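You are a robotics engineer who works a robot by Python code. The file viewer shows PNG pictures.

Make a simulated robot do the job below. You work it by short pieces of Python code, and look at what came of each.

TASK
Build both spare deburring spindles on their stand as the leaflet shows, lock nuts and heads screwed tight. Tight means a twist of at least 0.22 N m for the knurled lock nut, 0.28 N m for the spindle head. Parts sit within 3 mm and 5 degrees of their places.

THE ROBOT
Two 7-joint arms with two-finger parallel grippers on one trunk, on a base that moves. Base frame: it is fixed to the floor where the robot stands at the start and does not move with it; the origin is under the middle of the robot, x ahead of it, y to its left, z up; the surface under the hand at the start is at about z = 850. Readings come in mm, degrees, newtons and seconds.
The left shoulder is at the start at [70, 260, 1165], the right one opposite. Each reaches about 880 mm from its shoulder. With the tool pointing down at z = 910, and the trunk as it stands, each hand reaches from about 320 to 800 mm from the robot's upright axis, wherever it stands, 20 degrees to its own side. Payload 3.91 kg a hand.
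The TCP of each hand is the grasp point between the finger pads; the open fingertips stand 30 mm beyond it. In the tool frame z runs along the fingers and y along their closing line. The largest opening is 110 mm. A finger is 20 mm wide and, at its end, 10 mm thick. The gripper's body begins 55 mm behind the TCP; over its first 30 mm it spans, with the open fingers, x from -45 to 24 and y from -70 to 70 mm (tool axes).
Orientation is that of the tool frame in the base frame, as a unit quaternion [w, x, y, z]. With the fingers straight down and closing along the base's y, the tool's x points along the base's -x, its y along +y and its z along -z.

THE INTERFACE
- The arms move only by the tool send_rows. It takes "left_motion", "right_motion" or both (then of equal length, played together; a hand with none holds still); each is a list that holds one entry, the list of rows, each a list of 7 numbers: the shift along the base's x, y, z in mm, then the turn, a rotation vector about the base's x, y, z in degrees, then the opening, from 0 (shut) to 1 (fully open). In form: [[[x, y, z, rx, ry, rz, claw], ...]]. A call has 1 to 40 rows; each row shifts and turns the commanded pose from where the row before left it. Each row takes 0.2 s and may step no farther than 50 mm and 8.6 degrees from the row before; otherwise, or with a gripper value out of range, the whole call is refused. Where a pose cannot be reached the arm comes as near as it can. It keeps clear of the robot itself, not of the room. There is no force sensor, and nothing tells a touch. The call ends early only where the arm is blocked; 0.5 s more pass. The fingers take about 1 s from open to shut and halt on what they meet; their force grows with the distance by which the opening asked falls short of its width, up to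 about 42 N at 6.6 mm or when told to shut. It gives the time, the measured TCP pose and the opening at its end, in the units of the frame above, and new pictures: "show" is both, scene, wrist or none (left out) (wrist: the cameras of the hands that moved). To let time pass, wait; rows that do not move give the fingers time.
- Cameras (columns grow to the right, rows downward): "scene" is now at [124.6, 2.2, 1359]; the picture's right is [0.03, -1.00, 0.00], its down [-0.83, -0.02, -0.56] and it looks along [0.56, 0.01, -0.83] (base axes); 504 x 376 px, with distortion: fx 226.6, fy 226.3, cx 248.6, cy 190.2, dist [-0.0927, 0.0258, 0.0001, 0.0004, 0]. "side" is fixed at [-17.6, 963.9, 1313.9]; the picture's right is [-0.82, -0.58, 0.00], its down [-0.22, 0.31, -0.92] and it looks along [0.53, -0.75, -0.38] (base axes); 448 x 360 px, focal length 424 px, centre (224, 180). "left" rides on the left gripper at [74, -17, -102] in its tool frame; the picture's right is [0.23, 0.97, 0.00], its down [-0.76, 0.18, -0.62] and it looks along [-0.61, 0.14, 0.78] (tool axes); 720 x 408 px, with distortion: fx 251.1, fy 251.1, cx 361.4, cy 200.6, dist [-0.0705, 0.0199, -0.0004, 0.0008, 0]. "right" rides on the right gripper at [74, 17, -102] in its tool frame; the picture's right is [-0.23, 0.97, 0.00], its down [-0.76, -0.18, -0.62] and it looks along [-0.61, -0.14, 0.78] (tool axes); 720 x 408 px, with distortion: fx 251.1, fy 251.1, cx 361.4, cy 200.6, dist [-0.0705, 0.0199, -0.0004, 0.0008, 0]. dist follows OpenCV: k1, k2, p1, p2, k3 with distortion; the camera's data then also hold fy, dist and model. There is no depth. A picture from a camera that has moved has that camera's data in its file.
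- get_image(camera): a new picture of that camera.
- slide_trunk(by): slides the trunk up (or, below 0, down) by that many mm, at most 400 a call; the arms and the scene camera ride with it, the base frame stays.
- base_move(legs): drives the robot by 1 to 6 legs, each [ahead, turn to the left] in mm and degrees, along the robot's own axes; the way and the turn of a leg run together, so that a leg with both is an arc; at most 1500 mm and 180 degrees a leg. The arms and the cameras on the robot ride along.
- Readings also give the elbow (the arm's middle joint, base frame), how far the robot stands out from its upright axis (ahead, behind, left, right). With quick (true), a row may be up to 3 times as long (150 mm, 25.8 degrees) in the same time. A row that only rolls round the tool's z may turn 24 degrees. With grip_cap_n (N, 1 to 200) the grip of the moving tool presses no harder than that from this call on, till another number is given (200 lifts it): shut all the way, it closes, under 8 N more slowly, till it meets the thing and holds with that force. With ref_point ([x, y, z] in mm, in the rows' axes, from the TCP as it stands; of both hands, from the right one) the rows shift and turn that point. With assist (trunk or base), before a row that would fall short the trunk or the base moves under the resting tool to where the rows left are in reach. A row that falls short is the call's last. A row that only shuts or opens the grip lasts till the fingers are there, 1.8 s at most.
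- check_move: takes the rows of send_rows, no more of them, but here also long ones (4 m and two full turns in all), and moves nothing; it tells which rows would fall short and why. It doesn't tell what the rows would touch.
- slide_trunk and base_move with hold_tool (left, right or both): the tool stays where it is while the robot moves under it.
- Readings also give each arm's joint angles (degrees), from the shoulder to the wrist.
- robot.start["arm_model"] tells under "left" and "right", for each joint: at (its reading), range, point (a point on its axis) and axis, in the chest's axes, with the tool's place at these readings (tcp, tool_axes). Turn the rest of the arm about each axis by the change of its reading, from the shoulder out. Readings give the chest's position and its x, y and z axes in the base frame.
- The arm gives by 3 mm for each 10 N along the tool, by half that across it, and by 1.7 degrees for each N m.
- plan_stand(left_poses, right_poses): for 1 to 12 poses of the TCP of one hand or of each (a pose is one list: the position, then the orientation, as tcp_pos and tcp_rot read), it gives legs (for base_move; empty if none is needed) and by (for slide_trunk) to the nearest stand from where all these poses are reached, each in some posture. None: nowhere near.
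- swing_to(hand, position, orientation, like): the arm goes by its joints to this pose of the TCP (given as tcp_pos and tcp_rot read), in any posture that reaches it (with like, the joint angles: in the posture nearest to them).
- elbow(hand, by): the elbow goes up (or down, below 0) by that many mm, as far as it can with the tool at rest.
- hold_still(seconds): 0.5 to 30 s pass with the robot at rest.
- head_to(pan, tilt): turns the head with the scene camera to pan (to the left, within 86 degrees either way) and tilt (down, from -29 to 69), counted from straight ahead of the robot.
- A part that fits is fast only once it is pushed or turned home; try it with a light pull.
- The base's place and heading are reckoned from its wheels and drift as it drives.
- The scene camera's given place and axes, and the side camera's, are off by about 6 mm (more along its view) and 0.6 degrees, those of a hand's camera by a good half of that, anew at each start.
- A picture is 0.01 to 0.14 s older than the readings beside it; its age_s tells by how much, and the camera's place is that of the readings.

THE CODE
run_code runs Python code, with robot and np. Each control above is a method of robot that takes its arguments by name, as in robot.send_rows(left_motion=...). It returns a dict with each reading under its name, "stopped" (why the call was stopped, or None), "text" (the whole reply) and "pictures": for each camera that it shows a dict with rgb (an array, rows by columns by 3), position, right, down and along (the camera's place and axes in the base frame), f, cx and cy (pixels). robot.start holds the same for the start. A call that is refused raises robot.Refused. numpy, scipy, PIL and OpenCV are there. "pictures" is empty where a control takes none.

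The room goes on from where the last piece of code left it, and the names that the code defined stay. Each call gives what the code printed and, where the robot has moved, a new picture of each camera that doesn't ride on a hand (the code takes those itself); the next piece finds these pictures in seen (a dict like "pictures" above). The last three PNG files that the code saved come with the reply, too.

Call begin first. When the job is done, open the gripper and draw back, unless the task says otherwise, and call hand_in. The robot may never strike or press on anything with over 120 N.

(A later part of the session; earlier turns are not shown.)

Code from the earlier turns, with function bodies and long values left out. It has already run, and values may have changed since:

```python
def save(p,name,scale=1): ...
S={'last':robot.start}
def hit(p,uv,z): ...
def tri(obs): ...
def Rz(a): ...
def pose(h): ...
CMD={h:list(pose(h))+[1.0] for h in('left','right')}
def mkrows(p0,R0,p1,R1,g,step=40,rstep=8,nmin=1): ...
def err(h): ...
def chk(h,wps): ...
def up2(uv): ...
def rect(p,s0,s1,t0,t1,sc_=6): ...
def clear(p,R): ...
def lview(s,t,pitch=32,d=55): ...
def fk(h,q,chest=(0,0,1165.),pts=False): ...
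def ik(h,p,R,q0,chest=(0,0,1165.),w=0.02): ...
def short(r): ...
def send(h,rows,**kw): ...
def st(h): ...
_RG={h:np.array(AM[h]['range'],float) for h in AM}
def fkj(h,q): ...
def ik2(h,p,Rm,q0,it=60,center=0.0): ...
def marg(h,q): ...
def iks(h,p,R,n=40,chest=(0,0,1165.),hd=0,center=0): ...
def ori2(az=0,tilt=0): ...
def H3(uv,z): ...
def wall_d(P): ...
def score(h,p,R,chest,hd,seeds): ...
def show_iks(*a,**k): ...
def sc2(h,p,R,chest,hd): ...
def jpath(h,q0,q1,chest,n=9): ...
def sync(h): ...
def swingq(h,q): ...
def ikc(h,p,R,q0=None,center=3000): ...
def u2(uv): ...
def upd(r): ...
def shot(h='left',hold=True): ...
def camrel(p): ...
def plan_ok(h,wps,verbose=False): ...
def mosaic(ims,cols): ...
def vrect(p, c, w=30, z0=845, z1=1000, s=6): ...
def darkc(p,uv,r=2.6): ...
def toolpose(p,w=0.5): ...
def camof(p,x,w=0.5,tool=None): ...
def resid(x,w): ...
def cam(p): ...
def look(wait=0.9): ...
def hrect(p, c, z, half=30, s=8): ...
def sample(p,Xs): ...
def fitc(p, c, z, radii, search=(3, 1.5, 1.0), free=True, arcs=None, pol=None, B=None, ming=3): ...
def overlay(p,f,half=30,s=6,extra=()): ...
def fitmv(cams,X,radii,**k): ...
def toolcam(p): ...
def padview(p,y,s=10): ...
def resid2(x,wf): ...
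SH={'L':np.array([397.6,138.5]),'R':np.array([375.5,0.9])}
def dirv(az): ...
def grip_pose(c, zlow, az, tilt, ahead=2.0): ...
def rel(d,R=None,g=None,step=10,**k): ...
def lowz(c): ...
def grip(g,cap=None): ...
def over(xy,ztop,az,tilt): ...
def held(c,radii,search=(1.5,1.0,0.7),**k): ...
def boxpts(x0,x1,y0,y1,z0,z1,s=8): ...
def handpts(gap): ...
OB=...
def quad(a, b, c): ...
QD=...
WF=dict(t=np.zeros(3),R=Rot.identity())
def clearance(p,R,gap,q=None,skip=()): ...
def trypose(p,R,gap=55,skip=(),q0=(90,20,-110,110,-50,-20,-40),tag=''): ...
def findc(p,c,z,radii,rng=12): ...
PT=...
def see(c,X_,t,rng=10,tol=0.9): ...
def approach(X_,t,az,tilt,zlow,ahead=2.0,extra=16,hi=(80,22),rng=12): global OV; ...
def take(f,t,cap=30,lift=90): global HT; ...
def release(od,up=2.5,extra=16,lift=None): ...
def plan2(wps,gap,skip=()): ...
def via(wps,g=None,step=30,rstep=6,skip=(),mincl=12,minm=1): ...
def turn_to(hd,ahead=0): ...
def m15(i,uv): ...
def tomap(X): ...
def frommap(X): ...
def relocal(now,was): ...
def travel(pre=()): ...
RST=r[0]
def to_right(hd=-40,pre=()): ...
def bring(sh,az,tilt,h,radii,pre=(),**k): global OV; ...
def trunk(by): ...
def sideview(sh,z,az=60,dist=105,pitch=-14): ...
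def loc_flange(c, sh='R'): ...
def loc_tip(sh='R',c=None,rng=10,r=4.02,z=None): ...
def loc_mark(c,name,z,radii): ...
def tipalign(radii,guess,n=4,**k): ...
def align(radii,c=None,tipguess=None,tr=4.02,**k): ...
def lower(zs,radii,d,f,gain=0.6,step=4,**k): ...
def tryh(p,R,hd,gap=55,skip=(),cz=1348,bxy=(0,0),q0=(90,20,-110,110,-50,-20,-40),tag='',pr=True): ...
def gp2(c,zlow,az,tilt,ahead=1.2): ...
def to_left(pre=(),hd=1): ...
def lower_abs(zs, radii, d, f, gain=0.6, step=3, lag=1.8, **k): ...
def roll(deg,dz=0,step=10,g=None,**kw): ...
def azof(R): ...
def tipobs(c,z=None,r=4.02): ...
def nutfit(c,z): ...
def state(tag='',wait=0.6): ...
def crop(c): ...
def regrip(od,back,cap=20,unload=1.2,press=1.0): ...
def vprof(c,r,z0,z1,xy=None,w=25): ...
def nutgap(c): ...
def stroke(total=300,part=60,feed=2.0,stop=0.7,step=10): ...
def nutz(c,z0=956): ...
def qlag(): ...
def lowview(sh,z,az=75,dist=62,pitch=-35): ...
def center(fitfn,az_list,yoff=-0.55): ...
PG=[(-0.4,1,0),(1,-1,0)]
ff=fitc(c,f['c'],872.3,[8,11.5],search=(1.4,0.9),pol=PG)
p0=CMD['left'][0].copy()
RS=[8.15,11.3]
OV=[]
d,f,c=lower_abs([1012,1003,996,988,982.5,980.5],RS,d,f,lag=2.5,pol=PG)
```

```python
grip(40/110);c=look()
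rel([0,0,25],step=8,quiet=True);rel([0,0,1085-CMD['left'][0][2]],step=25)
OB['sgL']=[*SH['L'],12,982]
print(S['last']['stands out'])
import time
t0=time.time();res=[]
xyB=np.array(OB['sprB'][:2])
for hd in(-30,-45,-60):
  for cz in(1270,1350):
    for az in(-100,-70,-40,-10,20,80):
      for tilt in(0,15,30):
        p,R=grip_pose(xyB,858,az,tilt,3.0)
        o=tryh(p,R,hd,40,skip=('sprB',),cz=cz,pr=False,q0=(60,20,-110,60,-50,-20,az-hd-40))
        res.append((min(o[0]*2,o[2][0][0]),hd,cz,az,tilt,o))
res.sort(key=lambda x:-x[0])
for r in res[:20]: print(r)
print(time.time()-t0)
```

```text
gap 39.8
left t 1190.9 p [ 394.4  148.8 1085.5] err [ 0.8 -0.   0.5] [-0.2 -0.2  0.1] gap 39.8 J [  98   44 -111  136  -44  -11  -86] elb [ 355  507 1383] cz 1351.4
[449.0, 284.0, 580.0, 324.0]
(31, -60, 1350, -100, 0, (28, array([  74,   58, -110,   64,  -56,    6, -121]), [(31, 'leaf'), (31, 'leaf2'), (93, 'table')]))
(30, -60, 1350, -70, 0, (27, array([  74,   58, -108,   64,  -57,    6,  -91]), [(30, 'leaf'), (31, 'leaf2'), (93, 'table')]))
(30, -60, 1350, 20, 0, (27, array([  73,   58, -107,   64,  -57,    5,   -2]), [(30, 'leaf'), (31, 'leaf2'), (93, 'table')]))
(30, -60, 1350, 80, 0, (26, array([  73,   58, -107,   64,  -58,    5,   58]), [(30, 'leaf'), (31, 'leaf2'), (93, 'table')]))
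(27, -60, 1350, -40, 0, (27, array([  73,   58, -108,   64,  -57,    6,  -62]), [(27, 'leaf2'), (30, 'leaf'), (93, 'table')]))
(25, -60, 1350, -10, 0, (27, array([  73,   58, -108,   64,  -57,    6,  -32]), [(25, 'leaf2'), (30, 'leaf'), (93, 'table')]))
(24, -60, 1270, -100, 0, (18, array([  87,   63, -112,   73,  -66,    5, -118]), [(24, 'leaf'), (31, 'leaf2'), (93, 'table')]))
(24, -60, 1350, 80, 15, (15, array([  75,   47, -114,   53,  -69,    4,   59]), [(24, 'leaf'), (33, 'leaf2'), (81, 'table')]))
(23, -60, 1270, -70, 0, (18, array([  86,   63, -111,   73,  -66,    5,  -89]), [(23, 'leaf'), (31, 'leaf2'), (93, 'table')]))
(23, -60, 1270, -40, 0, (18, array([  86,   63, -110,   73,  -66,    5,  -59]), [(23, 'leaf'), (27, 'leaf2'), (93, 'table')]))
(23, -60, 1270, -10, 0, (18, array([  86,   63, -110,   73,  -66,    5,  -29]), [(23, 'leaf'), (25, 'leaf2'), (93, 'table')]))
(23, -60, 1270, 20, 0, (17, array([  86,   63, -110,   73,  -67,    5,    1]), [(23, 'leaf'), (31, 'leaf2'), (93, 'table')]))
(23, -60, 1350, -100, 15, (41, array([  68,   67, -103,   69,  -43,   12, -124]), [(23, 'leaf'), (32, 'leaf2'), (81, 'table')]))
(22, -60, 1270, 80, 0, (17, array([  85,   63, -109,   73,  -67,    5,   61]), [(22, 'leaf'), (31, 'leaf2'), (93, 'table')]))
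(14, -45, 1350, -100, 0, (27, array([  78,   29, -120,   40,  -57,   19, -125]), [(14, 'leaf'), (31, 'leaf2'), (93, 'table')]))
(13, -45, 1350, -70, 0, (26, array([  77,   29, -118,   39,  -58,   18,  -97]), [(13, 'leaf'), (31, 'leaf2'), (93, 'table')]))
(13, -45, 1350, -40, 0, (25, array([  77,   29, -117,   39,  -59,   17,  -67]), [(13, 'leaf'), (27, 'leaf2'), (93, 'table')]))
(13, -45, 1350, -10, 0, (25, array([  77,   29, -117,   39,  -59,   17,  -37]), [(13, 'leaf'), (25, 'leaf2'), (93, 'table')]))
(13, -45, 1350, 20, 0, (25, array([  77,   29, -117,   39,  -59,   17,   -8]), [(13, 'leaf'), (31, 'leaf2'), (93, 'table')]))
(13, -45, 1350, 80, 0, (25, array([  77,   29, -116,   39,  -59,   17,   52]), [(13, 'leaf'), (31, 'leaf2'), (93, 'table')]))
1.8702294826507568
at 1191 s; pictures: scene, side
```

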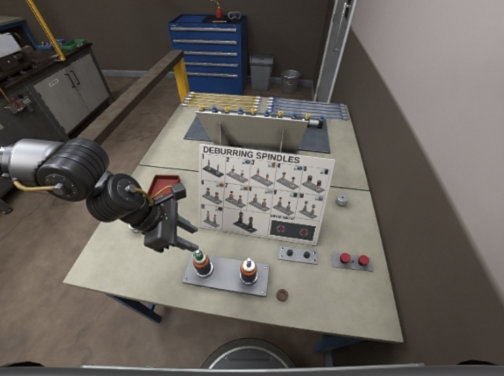

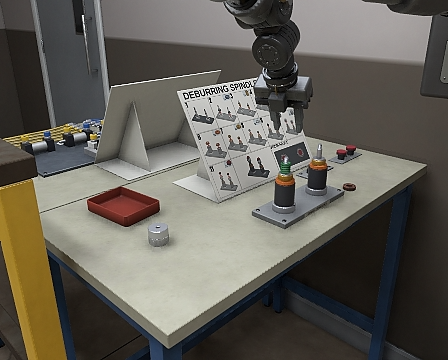

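```python
res=[]
for hd in(-55,-60,-65,-70):
  for cz in(1350,1400):
    for az in(-125,-115,-105,-95,-85):
      for tilt in(15,22,30):
        p,R=grip_pose(xyB,858,az,tilt,3.0)
        o=tryh(p,R,hd,40,skip=('sprB',),cz=cz,pr=False,q0=(60,50,-110,60,-50,0,az-hd-70))
        res.append((min(o[0]*2,o[2][0][0]),hd,cz,az,tilt,o))
res.sort(key=lambda x:-x[0])
for tl in(15,22,30):
    for r in [r for r in res if r[4]==tl][:6]: print(r)
print(S['last']['right_elbow'] if 'right_elbow' in S['last'] else [k for k in S['last']]);print(pose('right')[0])
```

```text
(28, -65, 1400, -105, 15, (43, array([  56,   68, -101,   64,  -35,   16, -129]), [(28, 'leaf'), (28, 'leaf2'), (81, 'table')]))
(28, -70, 1350, -105, 15, (45, array([  55,   81,  -96,   75,  -38,   14, -127]), [(28, 'leaf2'), (29, 'leaf'), (81, 'table')]))
(28, -70, 1400, -105, 15, (46, array([  50,   75,  -98,   67,  -30,   17, -126]), [(28, 'leaf2'), (29, 'leaf'), (81, 'table')]))
(27, -65, 1350, -105, 15, (42, array([  62,   74,  -99,   71,  -42,   13, -129]), [(27, 'leaf'), (28, 'leaf2'), (81, 'table')]))
(26, -60, 1400, -105, 15, (42, array([  62,   61, -103,   59,  -38,   16, -130]), [(26, 'leaf'), (28, 'leaf2'), (81, 'table')]))
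(24, -60, 1350, -105, 15, (39, array([  68,   66, -102,   67,  -45,   13, -130]), [(24, 'leaf'), (28, 'leaf2'), (81, 'table')]))
(21, -70, 1350, -105, 22, (46, array([  50,   83,  -95,   74,  -28,   20, -126]), [(21, 'leaf'), (29, 'leaf2'), (74, 'table')]))
(20, -65, 1400, -105, 22, (43, array([  52,   70,  -99,   63,  -27,   22, -129]), [(20, 'leaf'), (29, 'leaf2'), (74, 'table')]))
(20, -70, 1400, -105, 22, (47, array([  44,   77,  -97,   66,  -20,   23, -125]), [(20, 'leaf'), (29, 'leaf2'), (74, 'table')]))
(19, -65, 1350, -105, 22, (43, array([  57,   76,  -97,   71,  -34,   19, -129]), [(19, 'leaf'), (29, 'leaf2'), (74, 'table')]))
(18, -60, 1400, -105, 22, (41, array([  58,   63, -102,   59,  -31,   22, -131]), [(18, 'leaf'), (29, 'leaf2'), (74, 'table')]))
(17, -55, 1350, -115, 22, (32, array([  72,   58, -110,   58,  -40,   27, -140]), [(17, 'leaf2'), (19, 'leaf'), (74, 'table')]))
(16, -70, 1350, -115, 30, (37, array([  48,   81,  -97,   67,  -20,   35, -135]), [(16, 'leaf2'), (17, 'leaf'), (64, 'table')]))
(16, -70, 1400, -115, 30, (40, array([  42,   74, -100,   58,  -11,   38, -132]), [(16, 'leaf'), (16, 'leaf2'), (64, 'table')]))
(15, -65, 1350, -115, 30, (33, array([  57,   75, -101,   64,  -28,   34, -139]), [(15, 'leaf'), (16, 'leaf2'), (64, 'table')]))
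(14, -65, 1400, -115, 30, (36, array([  51,   68, -104,   55,  -18,   38, -136]), [(14, 'leaf'), (16, 'leaf2'), (64, 'table')]))
(12, -60, 1350, -115, 30, (32, array([  64,   67, -106,   60,  -31,   34, -140]), [(12, 'leaf'), (16, 'leaf2'), (64, 'table')]))
(11, -60, 1400, -115, 30, (35, array([  58,   61, -108,   51,  -22,   38, -137]), [(11, 'leaf'), (16, 'leaf2'), (64, 'table')]))
[181.2, -176.9, 1706.7]
[ 236.9  293.7 1867. ]
at 1191 s; pictures: none, as the robot has not moved
```

```python
CMD['left'][0]=pose('left')[0].copy()
pm=np.array([560,-60,1240.]);pr_=Rz(65).apply(pm);print(pr_)
trypose(pr_,ori2(-40,15),40)
via([(np.array([400,200,1160.]),ori2(-75,25)),(np.array([380,380,1220.]),ori2(-55,15)),(pr_,ori2(-40,15))])
print(S['last']['stands out'],S['last']['left_elbow'])
```

```text
[ 291.   482.2 1240. ]
 [ 291.  482. 1240.] marg X58 [ 170   74 -147  139  -84   24  -72] [(386, 'shL'), (387, 'rail'), (390, 'sgL')]
path -58.7 (80, 'shL')
[ 400.  200. 1160.] 5 [ 110   51 -106  139  -56    3  -76]
[ 380.  380. 1220.] 0 [122  73 -98 135 -84  21 -80]
[ 291.  482. 1240.] -59 [ 170   74 -147  139  -84   24  -72]
Traceback (most recent call last):
  File "code156", line 4, in <module>
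    via([(np.array([400,200,1160.]),ori2(-75,25)),(np.array([380,380,1220.]),ori2(-55,15)),(pr_,ori2(-40,15))])
    ~~~^^^^^^^^^^^^^^^^^^^^^^^^^^^^^^^^^^^^^^^^^^^^^^^^^^^^^^^^^^^^^^^^^^^^^^^^^^^^^^^^^^^^^^^^^^^^^^^^^^^^^^^^
  File "code62", line 15, in via
    if m<minm or cl[0]<mincl: plan_ok('left',wps,True);raise RuntimeError('path')
                                                       ^^^^^^^^^^^^^^^^^^^^^^^^^^
RuntimeError: path
at 1191 s; pictures: none, as the robot has not moved
```

```python
p,R=grip_pose(xyB,858,-105,15,3.0)
for hd in(-55,-60,-65):
    q=(60,70,-100,70,-40,10,-125)
    for dz in(0,70,140,210,280):
        o=tryh(p+[0,0,dz],R,hd,40,skip=('sprB',),cz=1350,q0=q);q=o[1]
    for pp in([680,-110,1170],[600,-90,1170],[520,-150,1170]):
        o=tryh(np.array(pp,float),R,hd,40,cz=1350,q0=q);q=o[1]
print(_RG['left'])
```

```text
[ 751. -122.  890.] hd -55 37 [  71   58 -104   62  -47   14 -131] [(21, 'leaf'), (28, 'leaf2'), (81, 'table')]
 [ 751. -122.  960.] hd -55 29 [  81   63 -106   71  -55   13 -128] [(21, 'leaf2'), (28, 'leaf'), (151, 'table')]
 [ 751. -122. 1030.] hd -55 23 [  94   65 -110   77  -61   14 -126] [(12, 'leaf2'), (27, 'leaf'), (221, 'table')]
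 [ 751. -122. 1100.] hd -55 13 [ 103   66 -110   79  -71   16 -125] [(36, 'leaf2'), (46, 'leaf'), (287, 'headB')]
 [ 751. -122. 1170.] hd -55 3 [ 112   65 -109   77  -81   18 -126] [(67, 'leaf2'), (74, 'leaf'), (316, 'wall')]
 [ 680. -110. 1170.] hd -55 1 [ 111   72 -102  100  -83   13 -111] [(30, 'leaf'), (134, 'leaf2'), (263, 'sprB')]
 [ 600.  -90. 1170.] hd -55 0 [109  77 -95 121 -84  12 -94] [(39, 'leaf'), (197, 'leaf2'), (250, 'shR')]
 [ 520. -150. 1170.] hd -55 8 [ 112   65 -100  132  -76    9  -71] [(96, 'leaf'), (227, 'shR'), (246, 'ntR')]
 [ 751. -122.  890.] hd -60 38 [  66   66 -100   67  -46   13 -131] [(24, 'leaf'), (28, 'leaf2'), (81, 'table')]
 [ 751. -122.  960.] hd -60 29 [  76   71 -100   75  -55   11 -129] [(21, 'leaf2'), (28, 'leaf'), (151, 'table')]
 [ 751. -122. 1030.] hd -60 19 [  88   74 -101   80  -65   11 -127] [(12, 'leaf2'), (27, 'leaf'), (221, 'table')]
 [ 751. -122. 1100.] hd -60 7 [  98   75  -99   82  -77   12 -127] [(36, 'leaf2'), (46, 'leaf'), (287, 'headB')]
 [ 751. -122. 1170.] hd -60 0 [ 116   73 -110   81  -84   16 -127] [(67, 'leaf2'), (74, 'leaf'), (316, 'wall')]
 [ 680. -110. 1170.] hd -60 0 [ 123   80 -113  103  -84   13 -111] [(30, 'leaf'), (134, 'leaf2'), (263, 'sprB')]
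 [ 600.  -90. 1170.] hd -60 0 [ 137   85 -123  125  -84   13  -94] [(39, 'leaf'), (197, 'leaf2'), (250, 'shR')]
 [ 520. -150. 1170.] hd -60 6 [ 118   73 -105  137  -78    9  -69] [(96, 'leaf'), (227, 'shR'), (246, 'ntR')]
 [ 751. -122.  890.] hd -65 41 [  60   74  -96   71  -43   13 -130] [(26, 'leaf'), (28, 'leaf2'), (81, 'table')]
 [ 751. -122.  960.] hd -65 29 [  68   79  -92   79  -55   10 -129] [(21, 'leaf2'), (28, 'leaf'), (151, 'table')]
 [ 751. -122. 1030.] hd -65 17 [  77   83  -88   83  -67    9 -129] [(12, 'leaf2'), (27, 'leaf'), (221, 'table')]
 [ 751. -122. 1100.] hd -65 3 [  84   84  -81   84  -81    9 -129] [(36, 'leaf2'), (46, 'leaf'), (287, 'headB')]
 [ 751. -122. 1170.] hd -65 0 [ 138   80 -132   85  -84   16 -126] [(67, 'leaf2'), (74, 'leaf'), (316, 'wall')]
 [ 680. -110. 1170.] hd -65 -13 [ 156   84 -147  104  -84   14 -111] [(30, 'leaf'), (134, 'leaf2'), (263, 'sprB')]
 [ 600.  -90. 1170.] hd -65 -35 [ 158   84 -147  125  -84   12  -91] [(39, 'leaf'), (197, 'leaf2'), (250, 'shR')]
 [ 520. -150. 1170.] hd -65 1 [ 119   81 -102  141  -83   11  -69] [(96, 'leaf'), (227, 'shR'), (246, 'ntR')]
[[ -66.  170.]
 [ -23.  147.]
 [-147.  147.]
 [   2.  144.]
 [ -84.   84.]
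 [-115.  115.]
 [-172.  172.]]
at 1191 s; pictures: none, as the robot has not moved
```

```python
trunk(100)
cz=S['last']['chest position'][2]
p,R=grip_pose(xyB,858,-102,15,3.0)
for hd in(-55,-60,-65):
    q=(60,70,-100,70,-40,10,-125)
    for dz in(0,70,110,140,175,210,280):
        o=tryh(p+[0,0,dz],R,hd,40,skip=('sprB',),cz=cz,q0=q);q=o[1]
    for pp in([680,-110,1180],[600,-90,1180],[520,-150,1180]):
        o=tryh(np.array(pp,float),R,hd,40,cz=cz,q0=q);q=o[1]
```

```text
None ['right hand out of reach, approached as far as the arm can row 1'] [0.5, 0.9, 1428.5]
left t 1193.1 p [ 395.2  149.5 1164.4] err [0. 0. 0.] [-0.2 -0.2  0.1] gap 39.8 J [  98   44 -112  136  -44  -10  -86] elb [ 357  507 1458] cz 1428.5
 [ 751. -122.  890.] hd -55 41 [  61   50 -106   48  -37   19 -129] [(20, 'leaf'), (30, 'leaf2'), (81, 'table')]
 [ 751. -122.  960.] hd -55 39 [  70   57 -104   62  -45   14 -128] [(20, 'leaf2'), (28, 'leaf'), (151, 'table')]
 [ 751. -122. 1000.] hd -55 34 [  75   61 -104   68  -50   12 -127] [(16, 'leaf2'), (26, 'leaf'), (191, 'table')]
 [ 751. -122. 1030.] hd -55 31 [  79   63 -104   71  -53   12 -126] [(16, 'leaf2'), (27, 'leaf'), (221, 'table')]
 [ 751. -122. 1065.] hd -55 27 [  85   64 -106   75  -57   12 -124] [(16, 'leaf2'), (29, 'leaf'), (256, 'table')]
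 [ 751. -122. 1100.] hd -55 24 [  92   65 -109   77  -60   13 -123] [(37, 'leaf2'), (44, 'leaf'), (286, 'headB')]
 [ 751. -122. 1170.] hd -55 14 [ 102   66 -109   80  -70   14 -122] [(67, 'leaf2'), (74, 'leaf'), (317, 'wall')]
 [ 680. -110. 1180.] hd -55 11 [ 101   73 -103  101  -73    8 -109] [(40, 'leaf'), (137, 'leaf2'), (273, 'sprB')]
 [ 600.  -90. 1180.] hd -55 9 [ 97  78 -96 121 -75   3 -93] [(47, 'leaf'), (205, 'leaf2'), (256, 'shR')]
 [ 520. -150. 1180.] hd -55 13 [ 101   65 -103  131  -71   -3  -71] [(101, 'leaf'), (234, 'shR'), (253, 'wall')]
 [ 751. -122.  890.] hd -60 44 [  57   58 -102   54  -35   17 -128] [(23, 'leaf'), (30, 'leaf2'), (81, 'table')]
 [ 751. -122.  960.] hd -60 40 [  65   66 -100   67  -44   12 -127] [(20, 'leaf2'), (28, 'leaf'), (151, 'table')]
 [ 751. -122. 1000.] hd -60 34 [  70   69  -98   72  -50   10 -127] [(16, 'leaf2'), (26, 'leaf'), (191, 'table')]
 [ 751. -122. 1030.] hd -60 30 [  74   71  -98   75  -54   10 -126] [(16, 'leaf2'), (27, 'leaf'), (221, 'table')]
 [ 751. -122. 1065.] hd -60 25 [  80   73  -99   78  -59   10 -125] [(16, 'leaf2'), (29, 'leaf'), (256, 'table')]
 [ 751. -122. 1100.] hd -60 21 [  87   74 -101   81  -63   10 -124] [(37, 'leaf2'), (44, 'leaf'), (286, 'headB')]
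 [ 751. -122. 1170.] hd -60 9 [  96   76  -99   83  -75   10 -124] [(67, 'leaf2'), (74, 'leaf'), (317, 'wall')]
 [ 680. -110. 1180.] hd -60 7 [  93   82  -91  104  -77    6 -109] [(40, 'leaf'), (137, 'leaf2'), (273, 'sprB')]
 [ 600.  -90. 1180.] hd -60 7 [ 85  87 -82 124 -77   2 -94] [(47, 'leaf'), (205, 'leaf2'), (256, 'shR')]
 [ 520. -150. 1180.] hd -60 7 [ 91  74 -89 136 -77  -3 -70] [(101, 'leaf'), (234, 'shR'), (253, 'wall')]
 [ 751. -122.  890.] hd -65 45 [  51   65  -98   59  -32   16 -127] [(25, 'leaf'), (30, 'leaf2'), (81, 'table')]
 [ 751. -122.  960.] hd -65 42 [  58   73  -94   71  -42   12 -127] [(20, 'leaf2'), (28, 'leaf'), (151, 'table')]
 [ 751. -122. 1000.] hd -65 35 [  61   77  -91   76  -49   10 -127] [(16, 'leaf2'), (26, 'leaf'), (191, 'table')]
 [ 751. -122. 1030.] hd -65 30 [  64   79  -89   79  -54    9 -127] [(16, 'leaf2'), (27, 'leaf'), (221, 'table')]
 [ 751. -122. 1065.] hd -65 25 [  69   81  -87   82  -59    8 -126] [(16, 'leaf2'), (29, 'leaf'), (256, 'table')]
 [ 751. -122. 1100.] hd -65 18 [  73   83  -86   84  -66    8 -126] [(37, 'leaf2'), (44, 'leaf'), (286, 'headB')]
 [ 751. -122. 1170.] hd -65 5 [  81   84  -79   85  -79    8 -125] [(67, 'leaf2'), (74, 'leaf'), (317, 'wall')]
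 [ 680. -110. 1180.] hd -65 6 [  72   90  -70  107  -78    6 -110] [(40, 'leaf'), (137, 'leaf2'), (273, 'sprB')]
 [ 600.  -90. 1180.] hd -65 13 [ 56  97 -58 127 -71   3 -95] [(47, 'leaf'), (205, 'leaf2'), (256, 'shR')]
 [ 520. -150. 1180.] hd -65 2 [ 68  81 -62 140 -82  -3 -70] [(101, 'leaf'), (234, 'shR'), (253, 'wall')]
at 1193 s; pictures: scene, side
```

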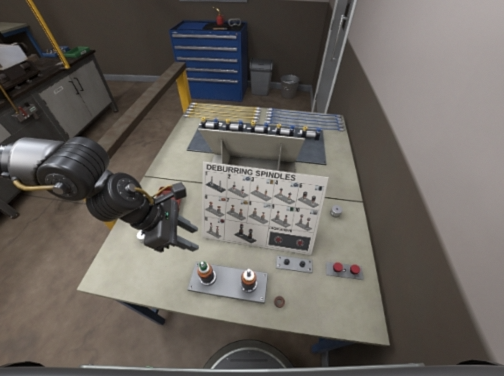

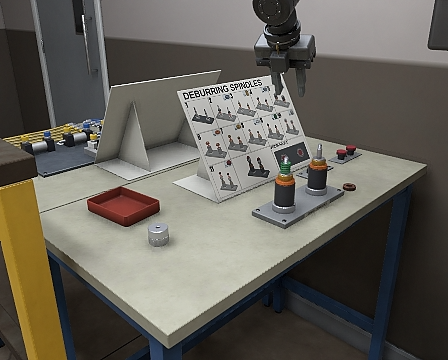

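```python
via([(np.array([430,260,1180.]),ori2(-55,22))])
turn_to(-56);CMD['left'][0]=pose('left')[0].copy()
WF['R']=Rz(-2.0)*WF['R']
c=look();save(c,'a.png',2)
print(np.round(S['last']['left_joint angles']))
```

```text
path 8.3 (145, 'shL')
left t 1194.5 p [ 429.1  260.5 1180.3] err [-0.9  0.5  0.3] [-0.2 -0.4  0.3] gap 39.8 J [ 106   55 -115  134  -55   -9  -70] elb [ 298  557 1490] cz 1432.5
base [-3.1 -0.   0.2] -> [  1.5   0.  -54.5] None [] [483.0, 284.0, 629.0, 324.0]
left t 1198.6 p [ 461.1 -200.6 1179.9] err [-2.9  2.6 -0.1] [-0.1 -0.1  0.1] gap 39.8 J [ 106   55 -115  134  -55   -9  -70] elb [ 632   78 1488] cz 1432.2
[ 106.   55. -115.  134.  -55.   -9.  -70.]
at 1199 s; pictures: scene, side, a.png
```

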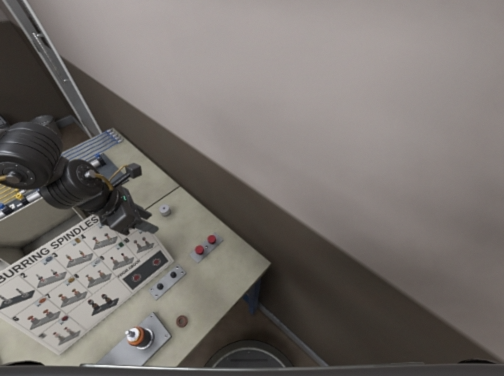

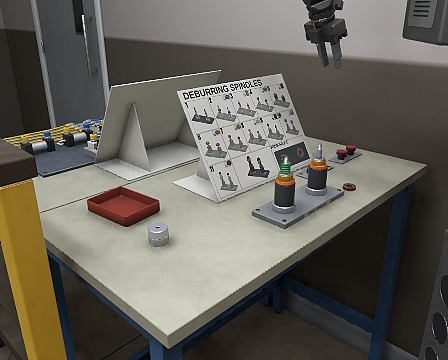

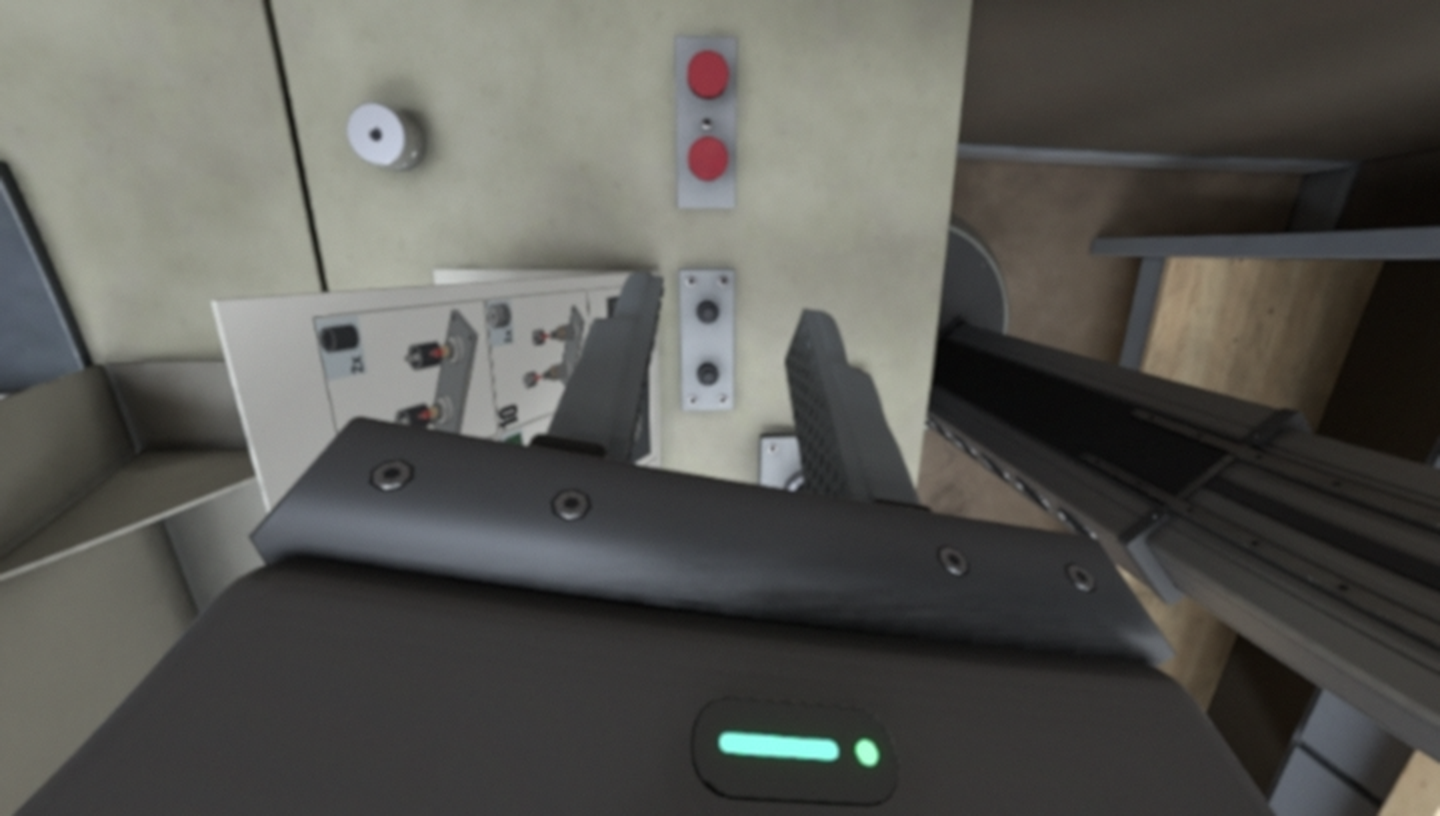

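```python
loc_mark(c,'st1',877.7,[RST])
for n,z,r in(('st2',877.7,[RST]),('headB',884.5,[20.7])):
    X1,s_=findc(c,frommap(OB[n]),z,r,14);print(n,tomap(X1),OB[n][:2],s_)
xyr=frommap(OB['sprB']);print(xyr)
R=ori2(-100,18)
via([(np.array([600,-120,1180.]),ori2(-103,22)),(np.array([xyr[0]-8,xyr[1],1175.]),R)],g=60/110)
G1=look();save(G1,'a.png',2)
```

```text
st1 [ 437.1 -297.9  877.7] 0.69 33
frame -2.05 deg [-0.1  0.   0. ]
st2 [ 416.3 -372. ] [np.float64(416.7012585167847), np.float64(-372.8703083383197)] 0.66596687
headB [ 666.3 -369.5] [np.float64(666.4150458643205), np.float64(-368.7309497888574)] 0.75262547
[754.5 -96.1]
path 11.8 (37, 'leaf')
left t 1202.7 p [ 746.9  -97.4 1175.2] err [ 0.4 -1.3  0.2] [ 0.2 -0.1 -0. ] gap 59.8 J [ 109   71 -118   86  -64   16 -118] elb [ 622  178 1466] cz 1432.0
at 1204 s; pictures: scene, side, a.png
```

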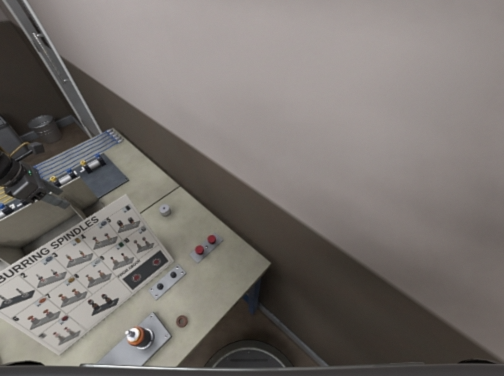

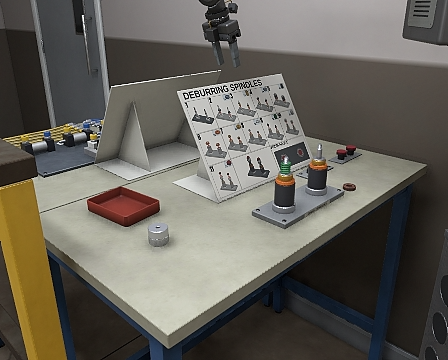

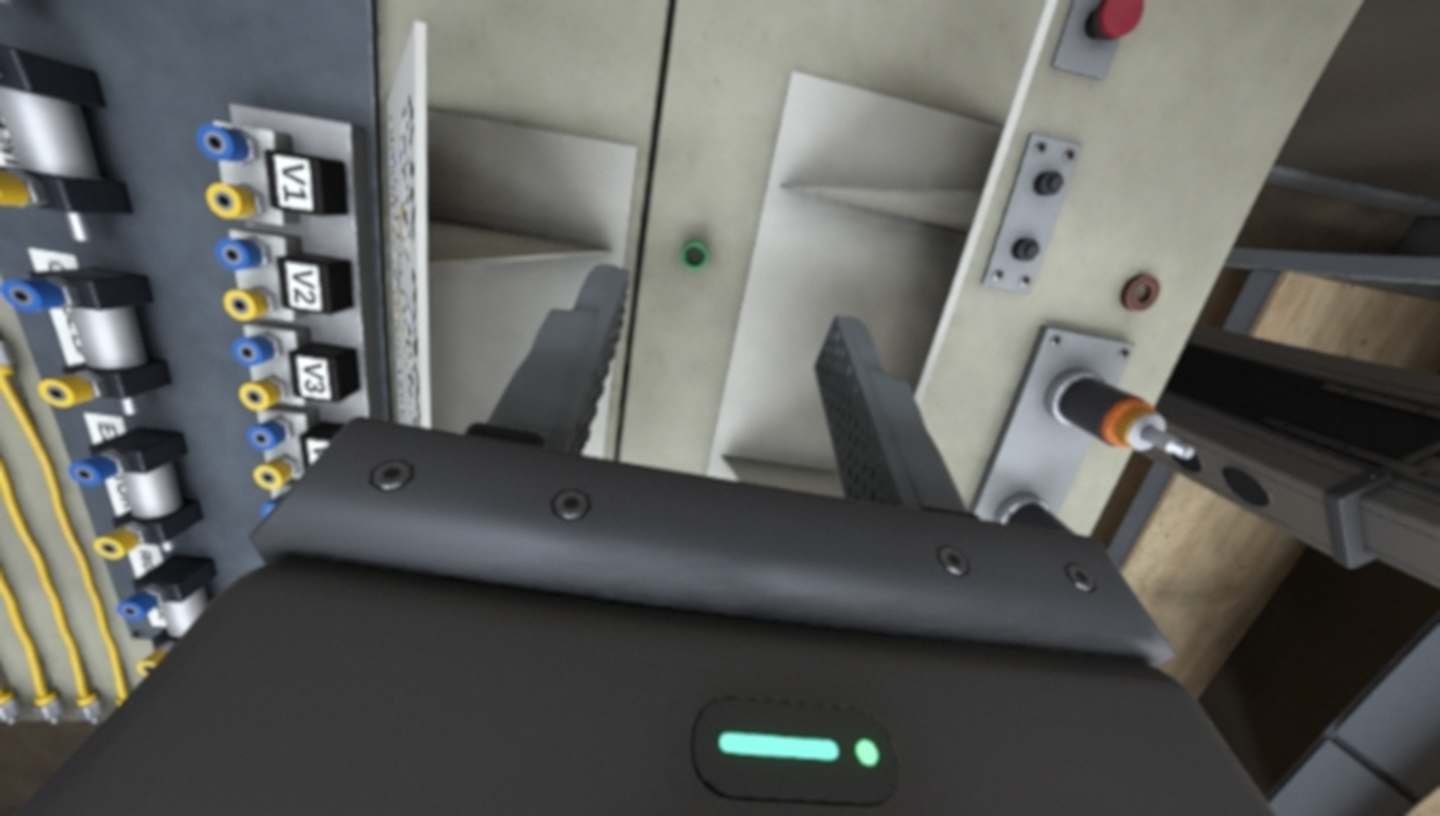

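```python
via([(CMD['left'][0]+[-45,0,0],CMD['left'][1])]);G2=look()
via([(CMD['left'][0]+[45,50,-5],CMD['left'][1])],minm=0);G3=look()
save(G2,'a.png',2);save(G3,'b.png',2)
for nm,uv,z in [('spring',(695,255),872),('brace2 tip',(607,250),852),('brace1 tip',(783,186),852),('brace1b tip',(724,457),852),('plate1 corner',(793,72),852),('plate2 corner',(636,147),852),('top2 a',(426,25),1108),('top2 b',(431,425),1108),('top1 a',(1047,0),1108),('top1 b',(915,400),1108)]:
    print(nm,hit(G1,(np.array(uv)+0.5)/2-0.5,z))
```

```text
path 14.8 (36, 'leaf')
left t 1204.6 p [ 702.3  -95.7 1176.1] err [0.8 0.4 1.1] [ 0.1 -0.2  0.2] gap 59.8 J [ 109   74 -116   98  -65   11 -111] elb [ 618  200 1462] cz 1432.0
path 11.7 (38, 'leaf')
left t 1206.5 p [ 744.8  -46.3 1169. ] err [-1.7 -0.2 -1. ] [-0.1 -0.   0.1] gap 59.8 J [ 112   77 -120   88  -66   15 -123] elb [ 612  220 1459] cz 1432.0
spring [ 750.8 -101.5  872. ]
brace2 tip [ 824.7 -101.3  852. ]
brace1 tip [ 679.6 -158.6  852. ]
brace1b tip [716.4  92.3 852. ]
plate1 corner [ 678.7 -242.6  852. ]
plate2 corner [ 800.  -182.1  852. ]
top2 a [ 840.8 -188.7 1108. ]
top2 b [ 858.5  -52.5 1108. ]
top1 a [ 641.7 -209.3 1108. ]
top1 b [ 662.4  -67.5 1108. ]
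at 1207 s; pictures: scene, side, a.png, b.png
```

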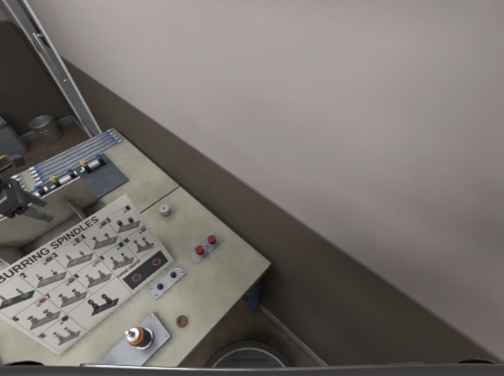

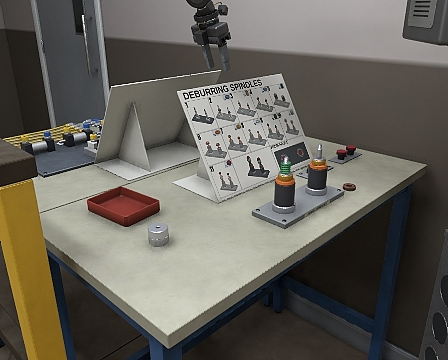

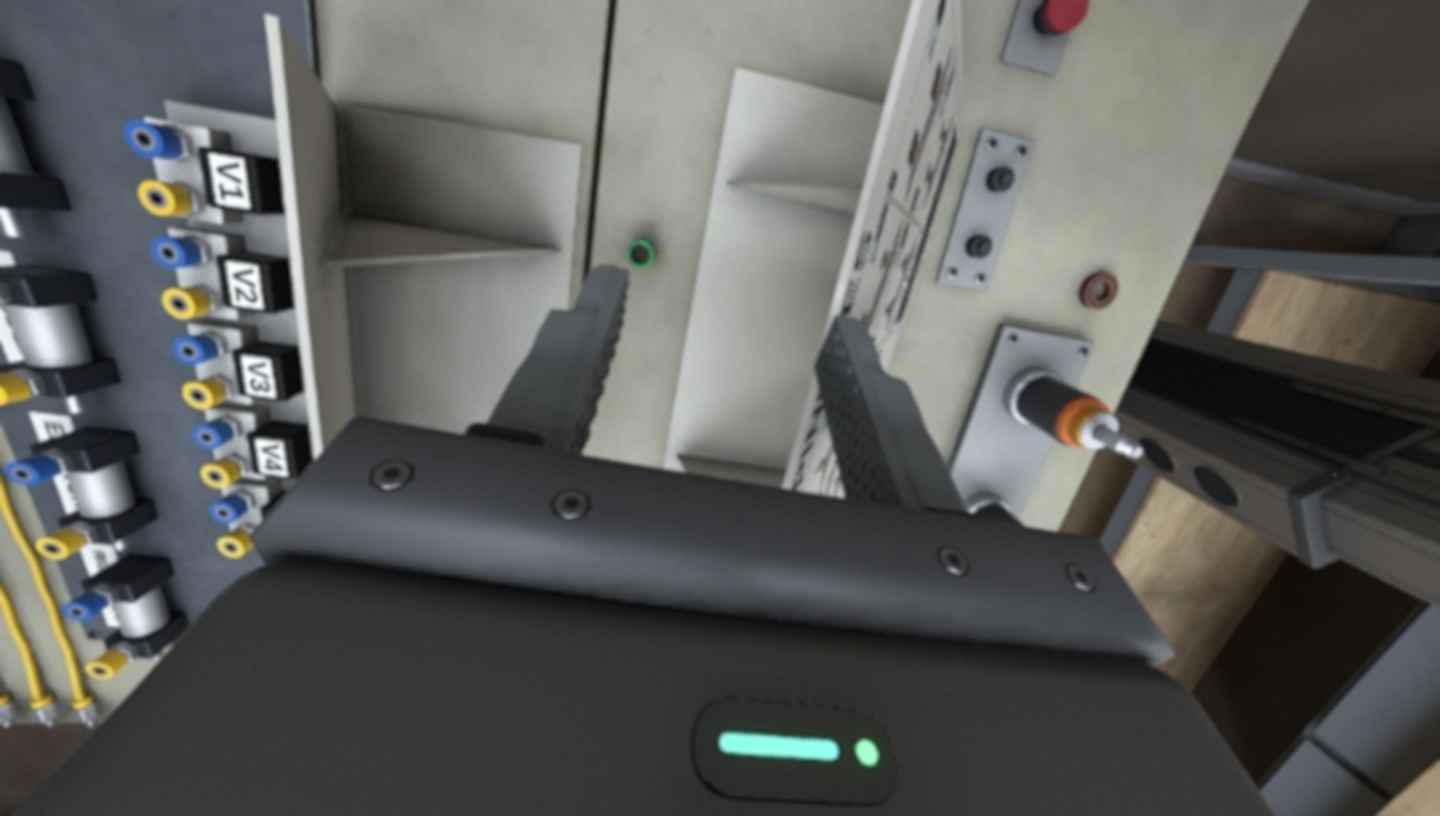

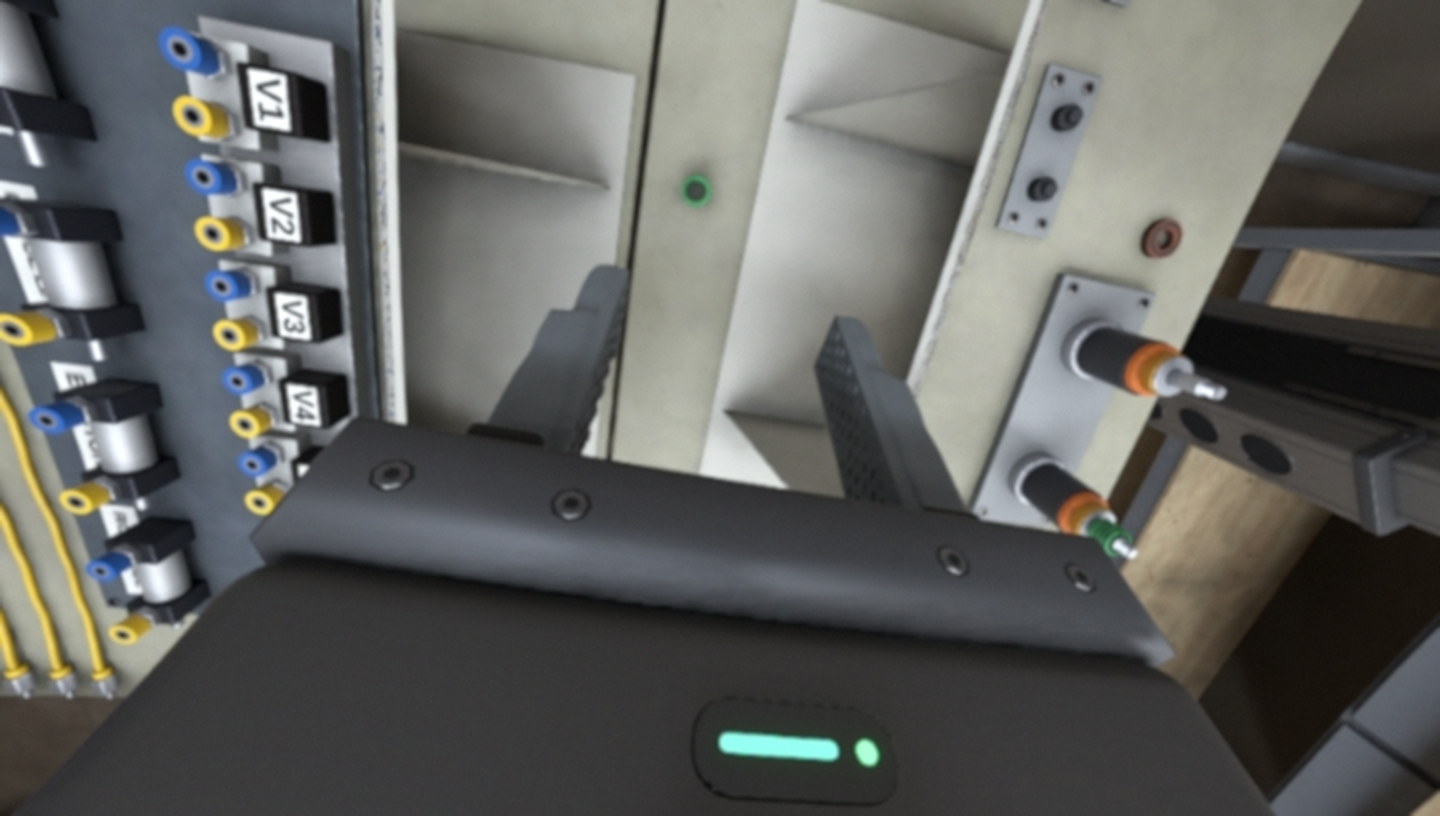

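```python
u2=lambda uv:(np.array(uv,float)+0.5)/2-0.5
Xc,e=tri([(G1,u2((426,25))),(G2,u2((277,17)))]);print('leaf2 corner',Xc,e)
for z in(1100,1108,1116):
    a=[hit(G1,u2(q),z) for q in((1047,0),(915,400))];b=[hit(G2,u2(q),z) for q in((912,0),(835,315))]
    print(z,[round(float(x[0]-0.146*(x[1]+100)),1) for x in a+b])
m3=lambda X:np.r_[tomap(X),X[2]]
a=m3(hit(G1,u2((1047,0)),1108));b=m3(hit(G1,u2((915,400)),1108));print('top1 map',a,b,'model x at those y',700+(a[1]-154)*73/411.5,700+(b[1]-154)*73/411.5)
a2=m3(hit(G1,u2((426,25)),1108));b2=m3(hit(G1,u2((431,425)),1108));print('top2 map',a2,b2,900+(a2[1]-201)*72/411,900+(b2[1]-201)*72/411)
QD['br2']=(m3(np.array([824.7,-101.3,852])),np.array([0.17,1,0]),np.array([60,-10.5,180.]))
QD['br1']=(m3(np.array([679.6,-158.6,852])),np.array([0.17,1,0]),np.array([-60,10.5,180.]))
xyr=np.array([750.8,-101.5]);OB['sprB'][:2]=list(tomap(xyr))
p,R=grip_pose(xyr,858,-98.5,15,3.0);q=np.array(S['last']['left_joint angles'])
for dz in(280,210,175,140,110,70,35,0):
    qq,e,P=ikc('left',p+[0,0,dz],R,q);q=qq;print(dz,round(marg('left',q)),np.round(q).astype(int),clearance(p+[0,0,dz],R,40,q,('sprB',)))
```

```text
leaf2 corner [ 840.3 -187.8 1109. ] [1.1115825968155142, 1.2337314915203117]
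1100 [653.2, 653.1, 655.8, 653.7]
1108 [657.7, 657.6, 658.4, 656.4]
1116 [662.2, 662.2, 661.0, 659.1]
top1 map [ 633.8 -232.1 1108. ] [ 659.5  -91.1 1108. ] model x at those y 631.511699774529 656.5243356935475
top2 map [ 833.5 -218.5 1108. ] [ 856.   -83.1 1108. ] 826.5025040855611 850.2246942927045
280 16 [ 103   69 -111   83  -68   13 -118] [(70, 'leaf2'), (71, 'leaf'), (148, 'br2')]
210 24 [  91   68 -108   80  -60   11 -120] [(39, 'leaf2'), (41, 'leaf'), (109, 'br2')]
175 28 [  84   66 -106   77  -56   10 -121] [(22, 'leaf2'), (24, 'leaf'), (98, 'br2')]
140 31 [  78   65 -103   74  -53   10 -123] [(21, 'leaf2'), (23, 'leaf'), (79, 'br2')]
110 35 [  73   63 -102   70  -49   10 -124] [(21, 'leaf2'), (23, 'leaf'), (65, 'br2')]
70 39 [  68   60 -102   65  -45   11 -126] [(24, 'leaf'), (24, 'leaf2'), (53, 'br2')]
35 43 [  64   56 -102   59  -41   14 -127] [(29, 'leaf2'), (31, 'leaf'), (41, 'br2')]
0 43 [  60   52 -104   51  -37   17 -127] [(19, 'leaf'), (30, 'br2'), (35, 'leaf2')]
at 1207 s; pictures: none, as the robot has not moved
```

```python
via([(p+[0,0,280],R),(p+[0,0,170],R)],g=40/110,step=15)
c=look();save(c,'a.png',2)
X1,s_=findc(c,xyr,872.3,PT['spr']['r'],8);print(X1,s_)
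```

```text
path 14.2 (22, 'leaf2')
left t 1210.8 p [ 750.1 -100.2 1060.4] err [-0.9  0.2  0.8] [-0.4  0.   0.2] gap 43.0 J [  93   65 -122   79  -47   14 -116] elb [ 629  138 1427] cz 1432.0
[ 750.5 -101.2  872.3] 0.5924518
at 1212 s; pictures: scene, side, a.png
```

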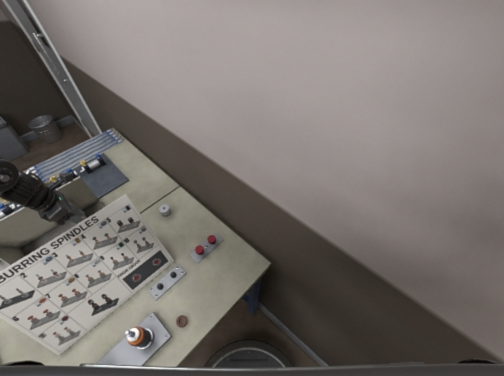

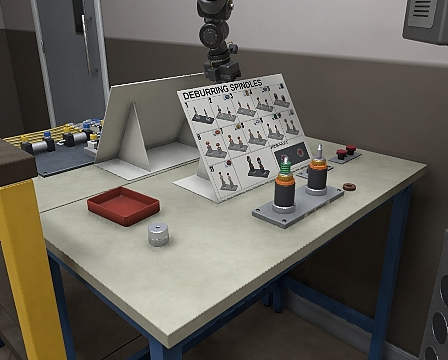

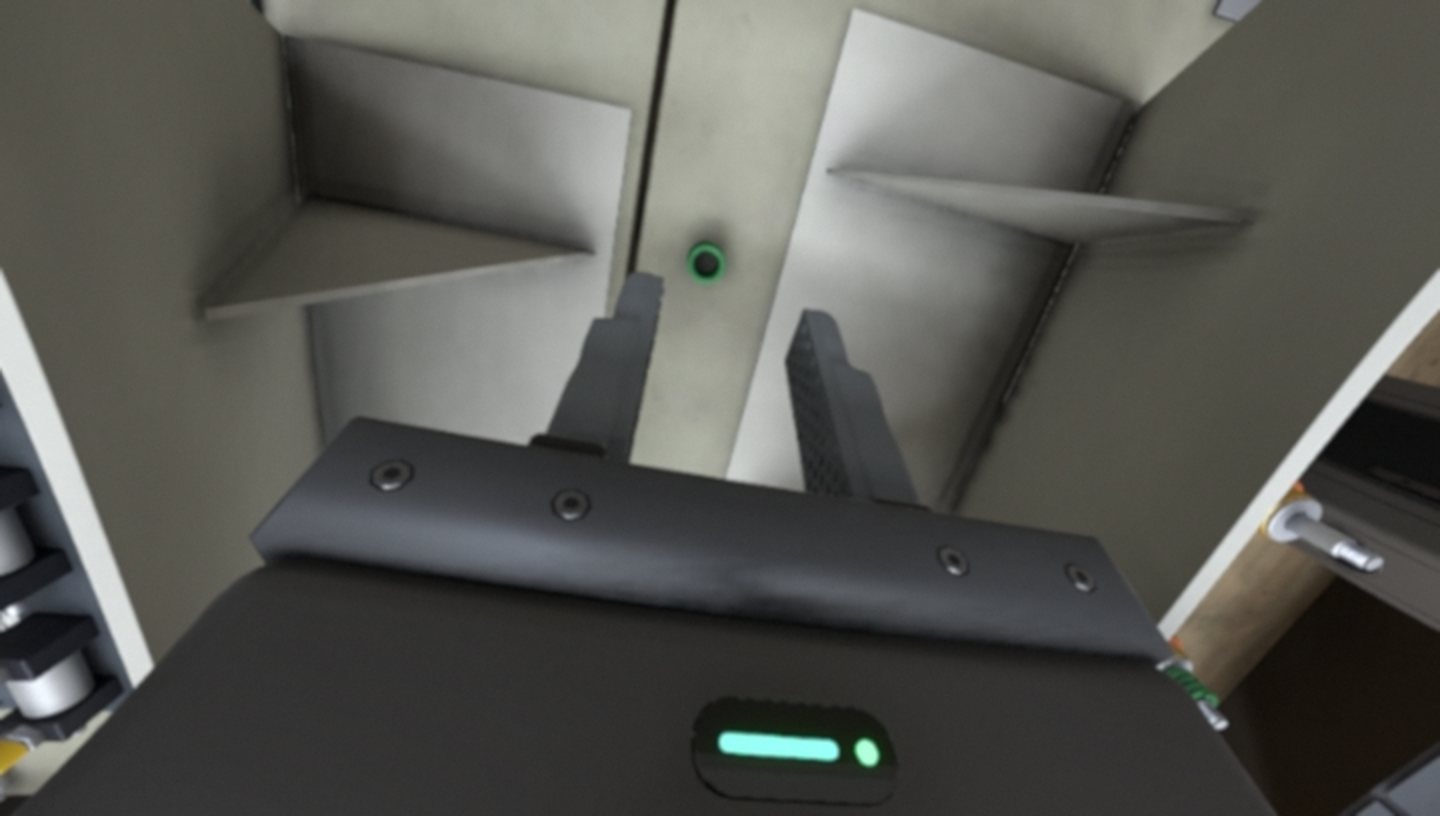

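```python
xyr=X1[:2];p,R=grip_pose(xyr,857,-98.5,15,7.0)
via([(p+[0,0,50],R)],g=40/110,step=15,skip=('sprB',))
c=look();OV=[];f=see(c,xyr,PT['spr'],6);save(c,'a.png',2);save(OV[-1],'b.png')
p,R=grip_pose(f['c'],857,-98.5,15,7.0);print(clearance(p,R,40,ikc('left',p,R)[0],('sprB',)))
```

```text
path 32.3 (22, 'leaf2')
left t 1214.1 p [750.1 -95.9 939.3] err [-1.1  0.2  0.7] [-0.4  0.   0.2] gap 39.9 J [  74   57 -121   64  -31   17 -117] elb [ 622   99 1353] cz 1432.0
  seen [ 750.8 -100.8  872.3] score 0.63 d [15.5 22.7] n 117 T-cmd [-1.4  0.3  0.9]
[(17, 'leaf'), (30, 'br2'), (35, 'leaf2')]
at 1215 s; pictures: scene, side, a.png, b.png
```

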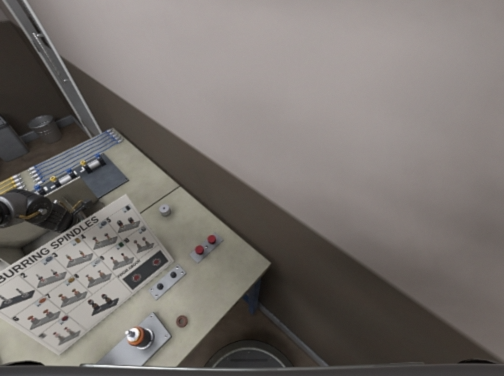

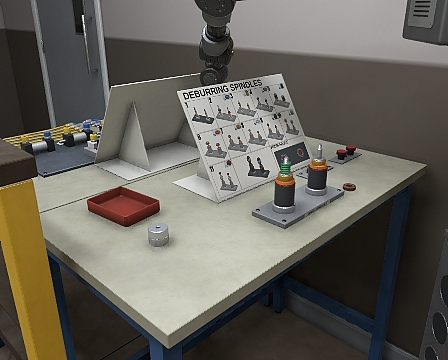

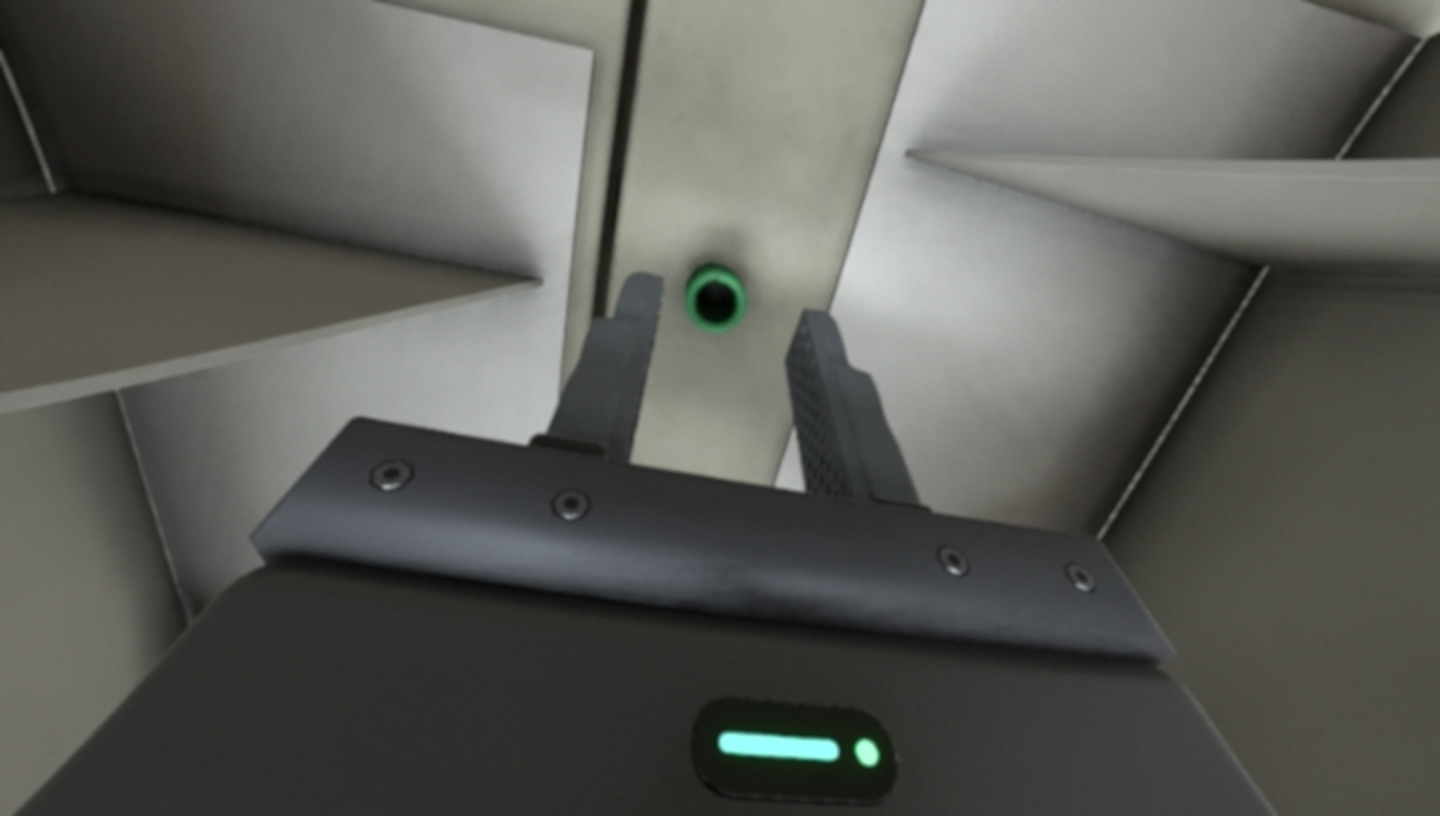

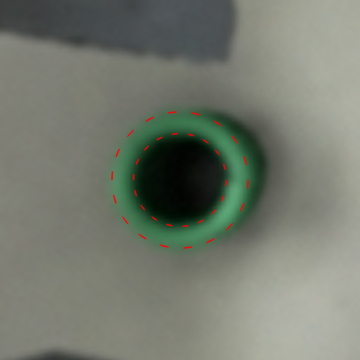

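```python
p,R=grip_pose(f['c'],859,-98.5,15,7.0)
rel(p+[0,0,22]-c['T'],step=7,quiet=True);c=look();f=see(c,f['c'],PT['spr'],4)
p,R=grip_pose(f['c'],859,-98.5,15,7.0);rel(p-c['T'],step=5);c=look();f=see(c,f['c'],PT['spr'],4)
p,R=grip_pose(f['c'],859,-98.5,15,7.0);print('to go',p-c['T'])
save(c,'a.png',2);save(np.hstack(OV[-3:]),'b.png')
```

```text
seen [ 750.7 -101.3  872.3] score 0.58 d [15.4 22.8] n 99 T-cmd [-1.9  0.5 -0.1]
left t 1218.5 p [751.1 -96.  890.2] err [-2.2  0.7 -0.5] [-0.4  0.   0.2] gap 39.9 J [  66   52 -120   54  -26   20 -117] elb [ 611   76 1315] cz 1432.0
  seen [ 750.2 -101.3  872.3] score 0.56 d [15.5 22.6] n 106 T-cmd [-2.1  0.7  0.4]
to go [-0.2 -0.2 -0.5]
at 1219 s; pictures: scene, side, a.png, b.png
```

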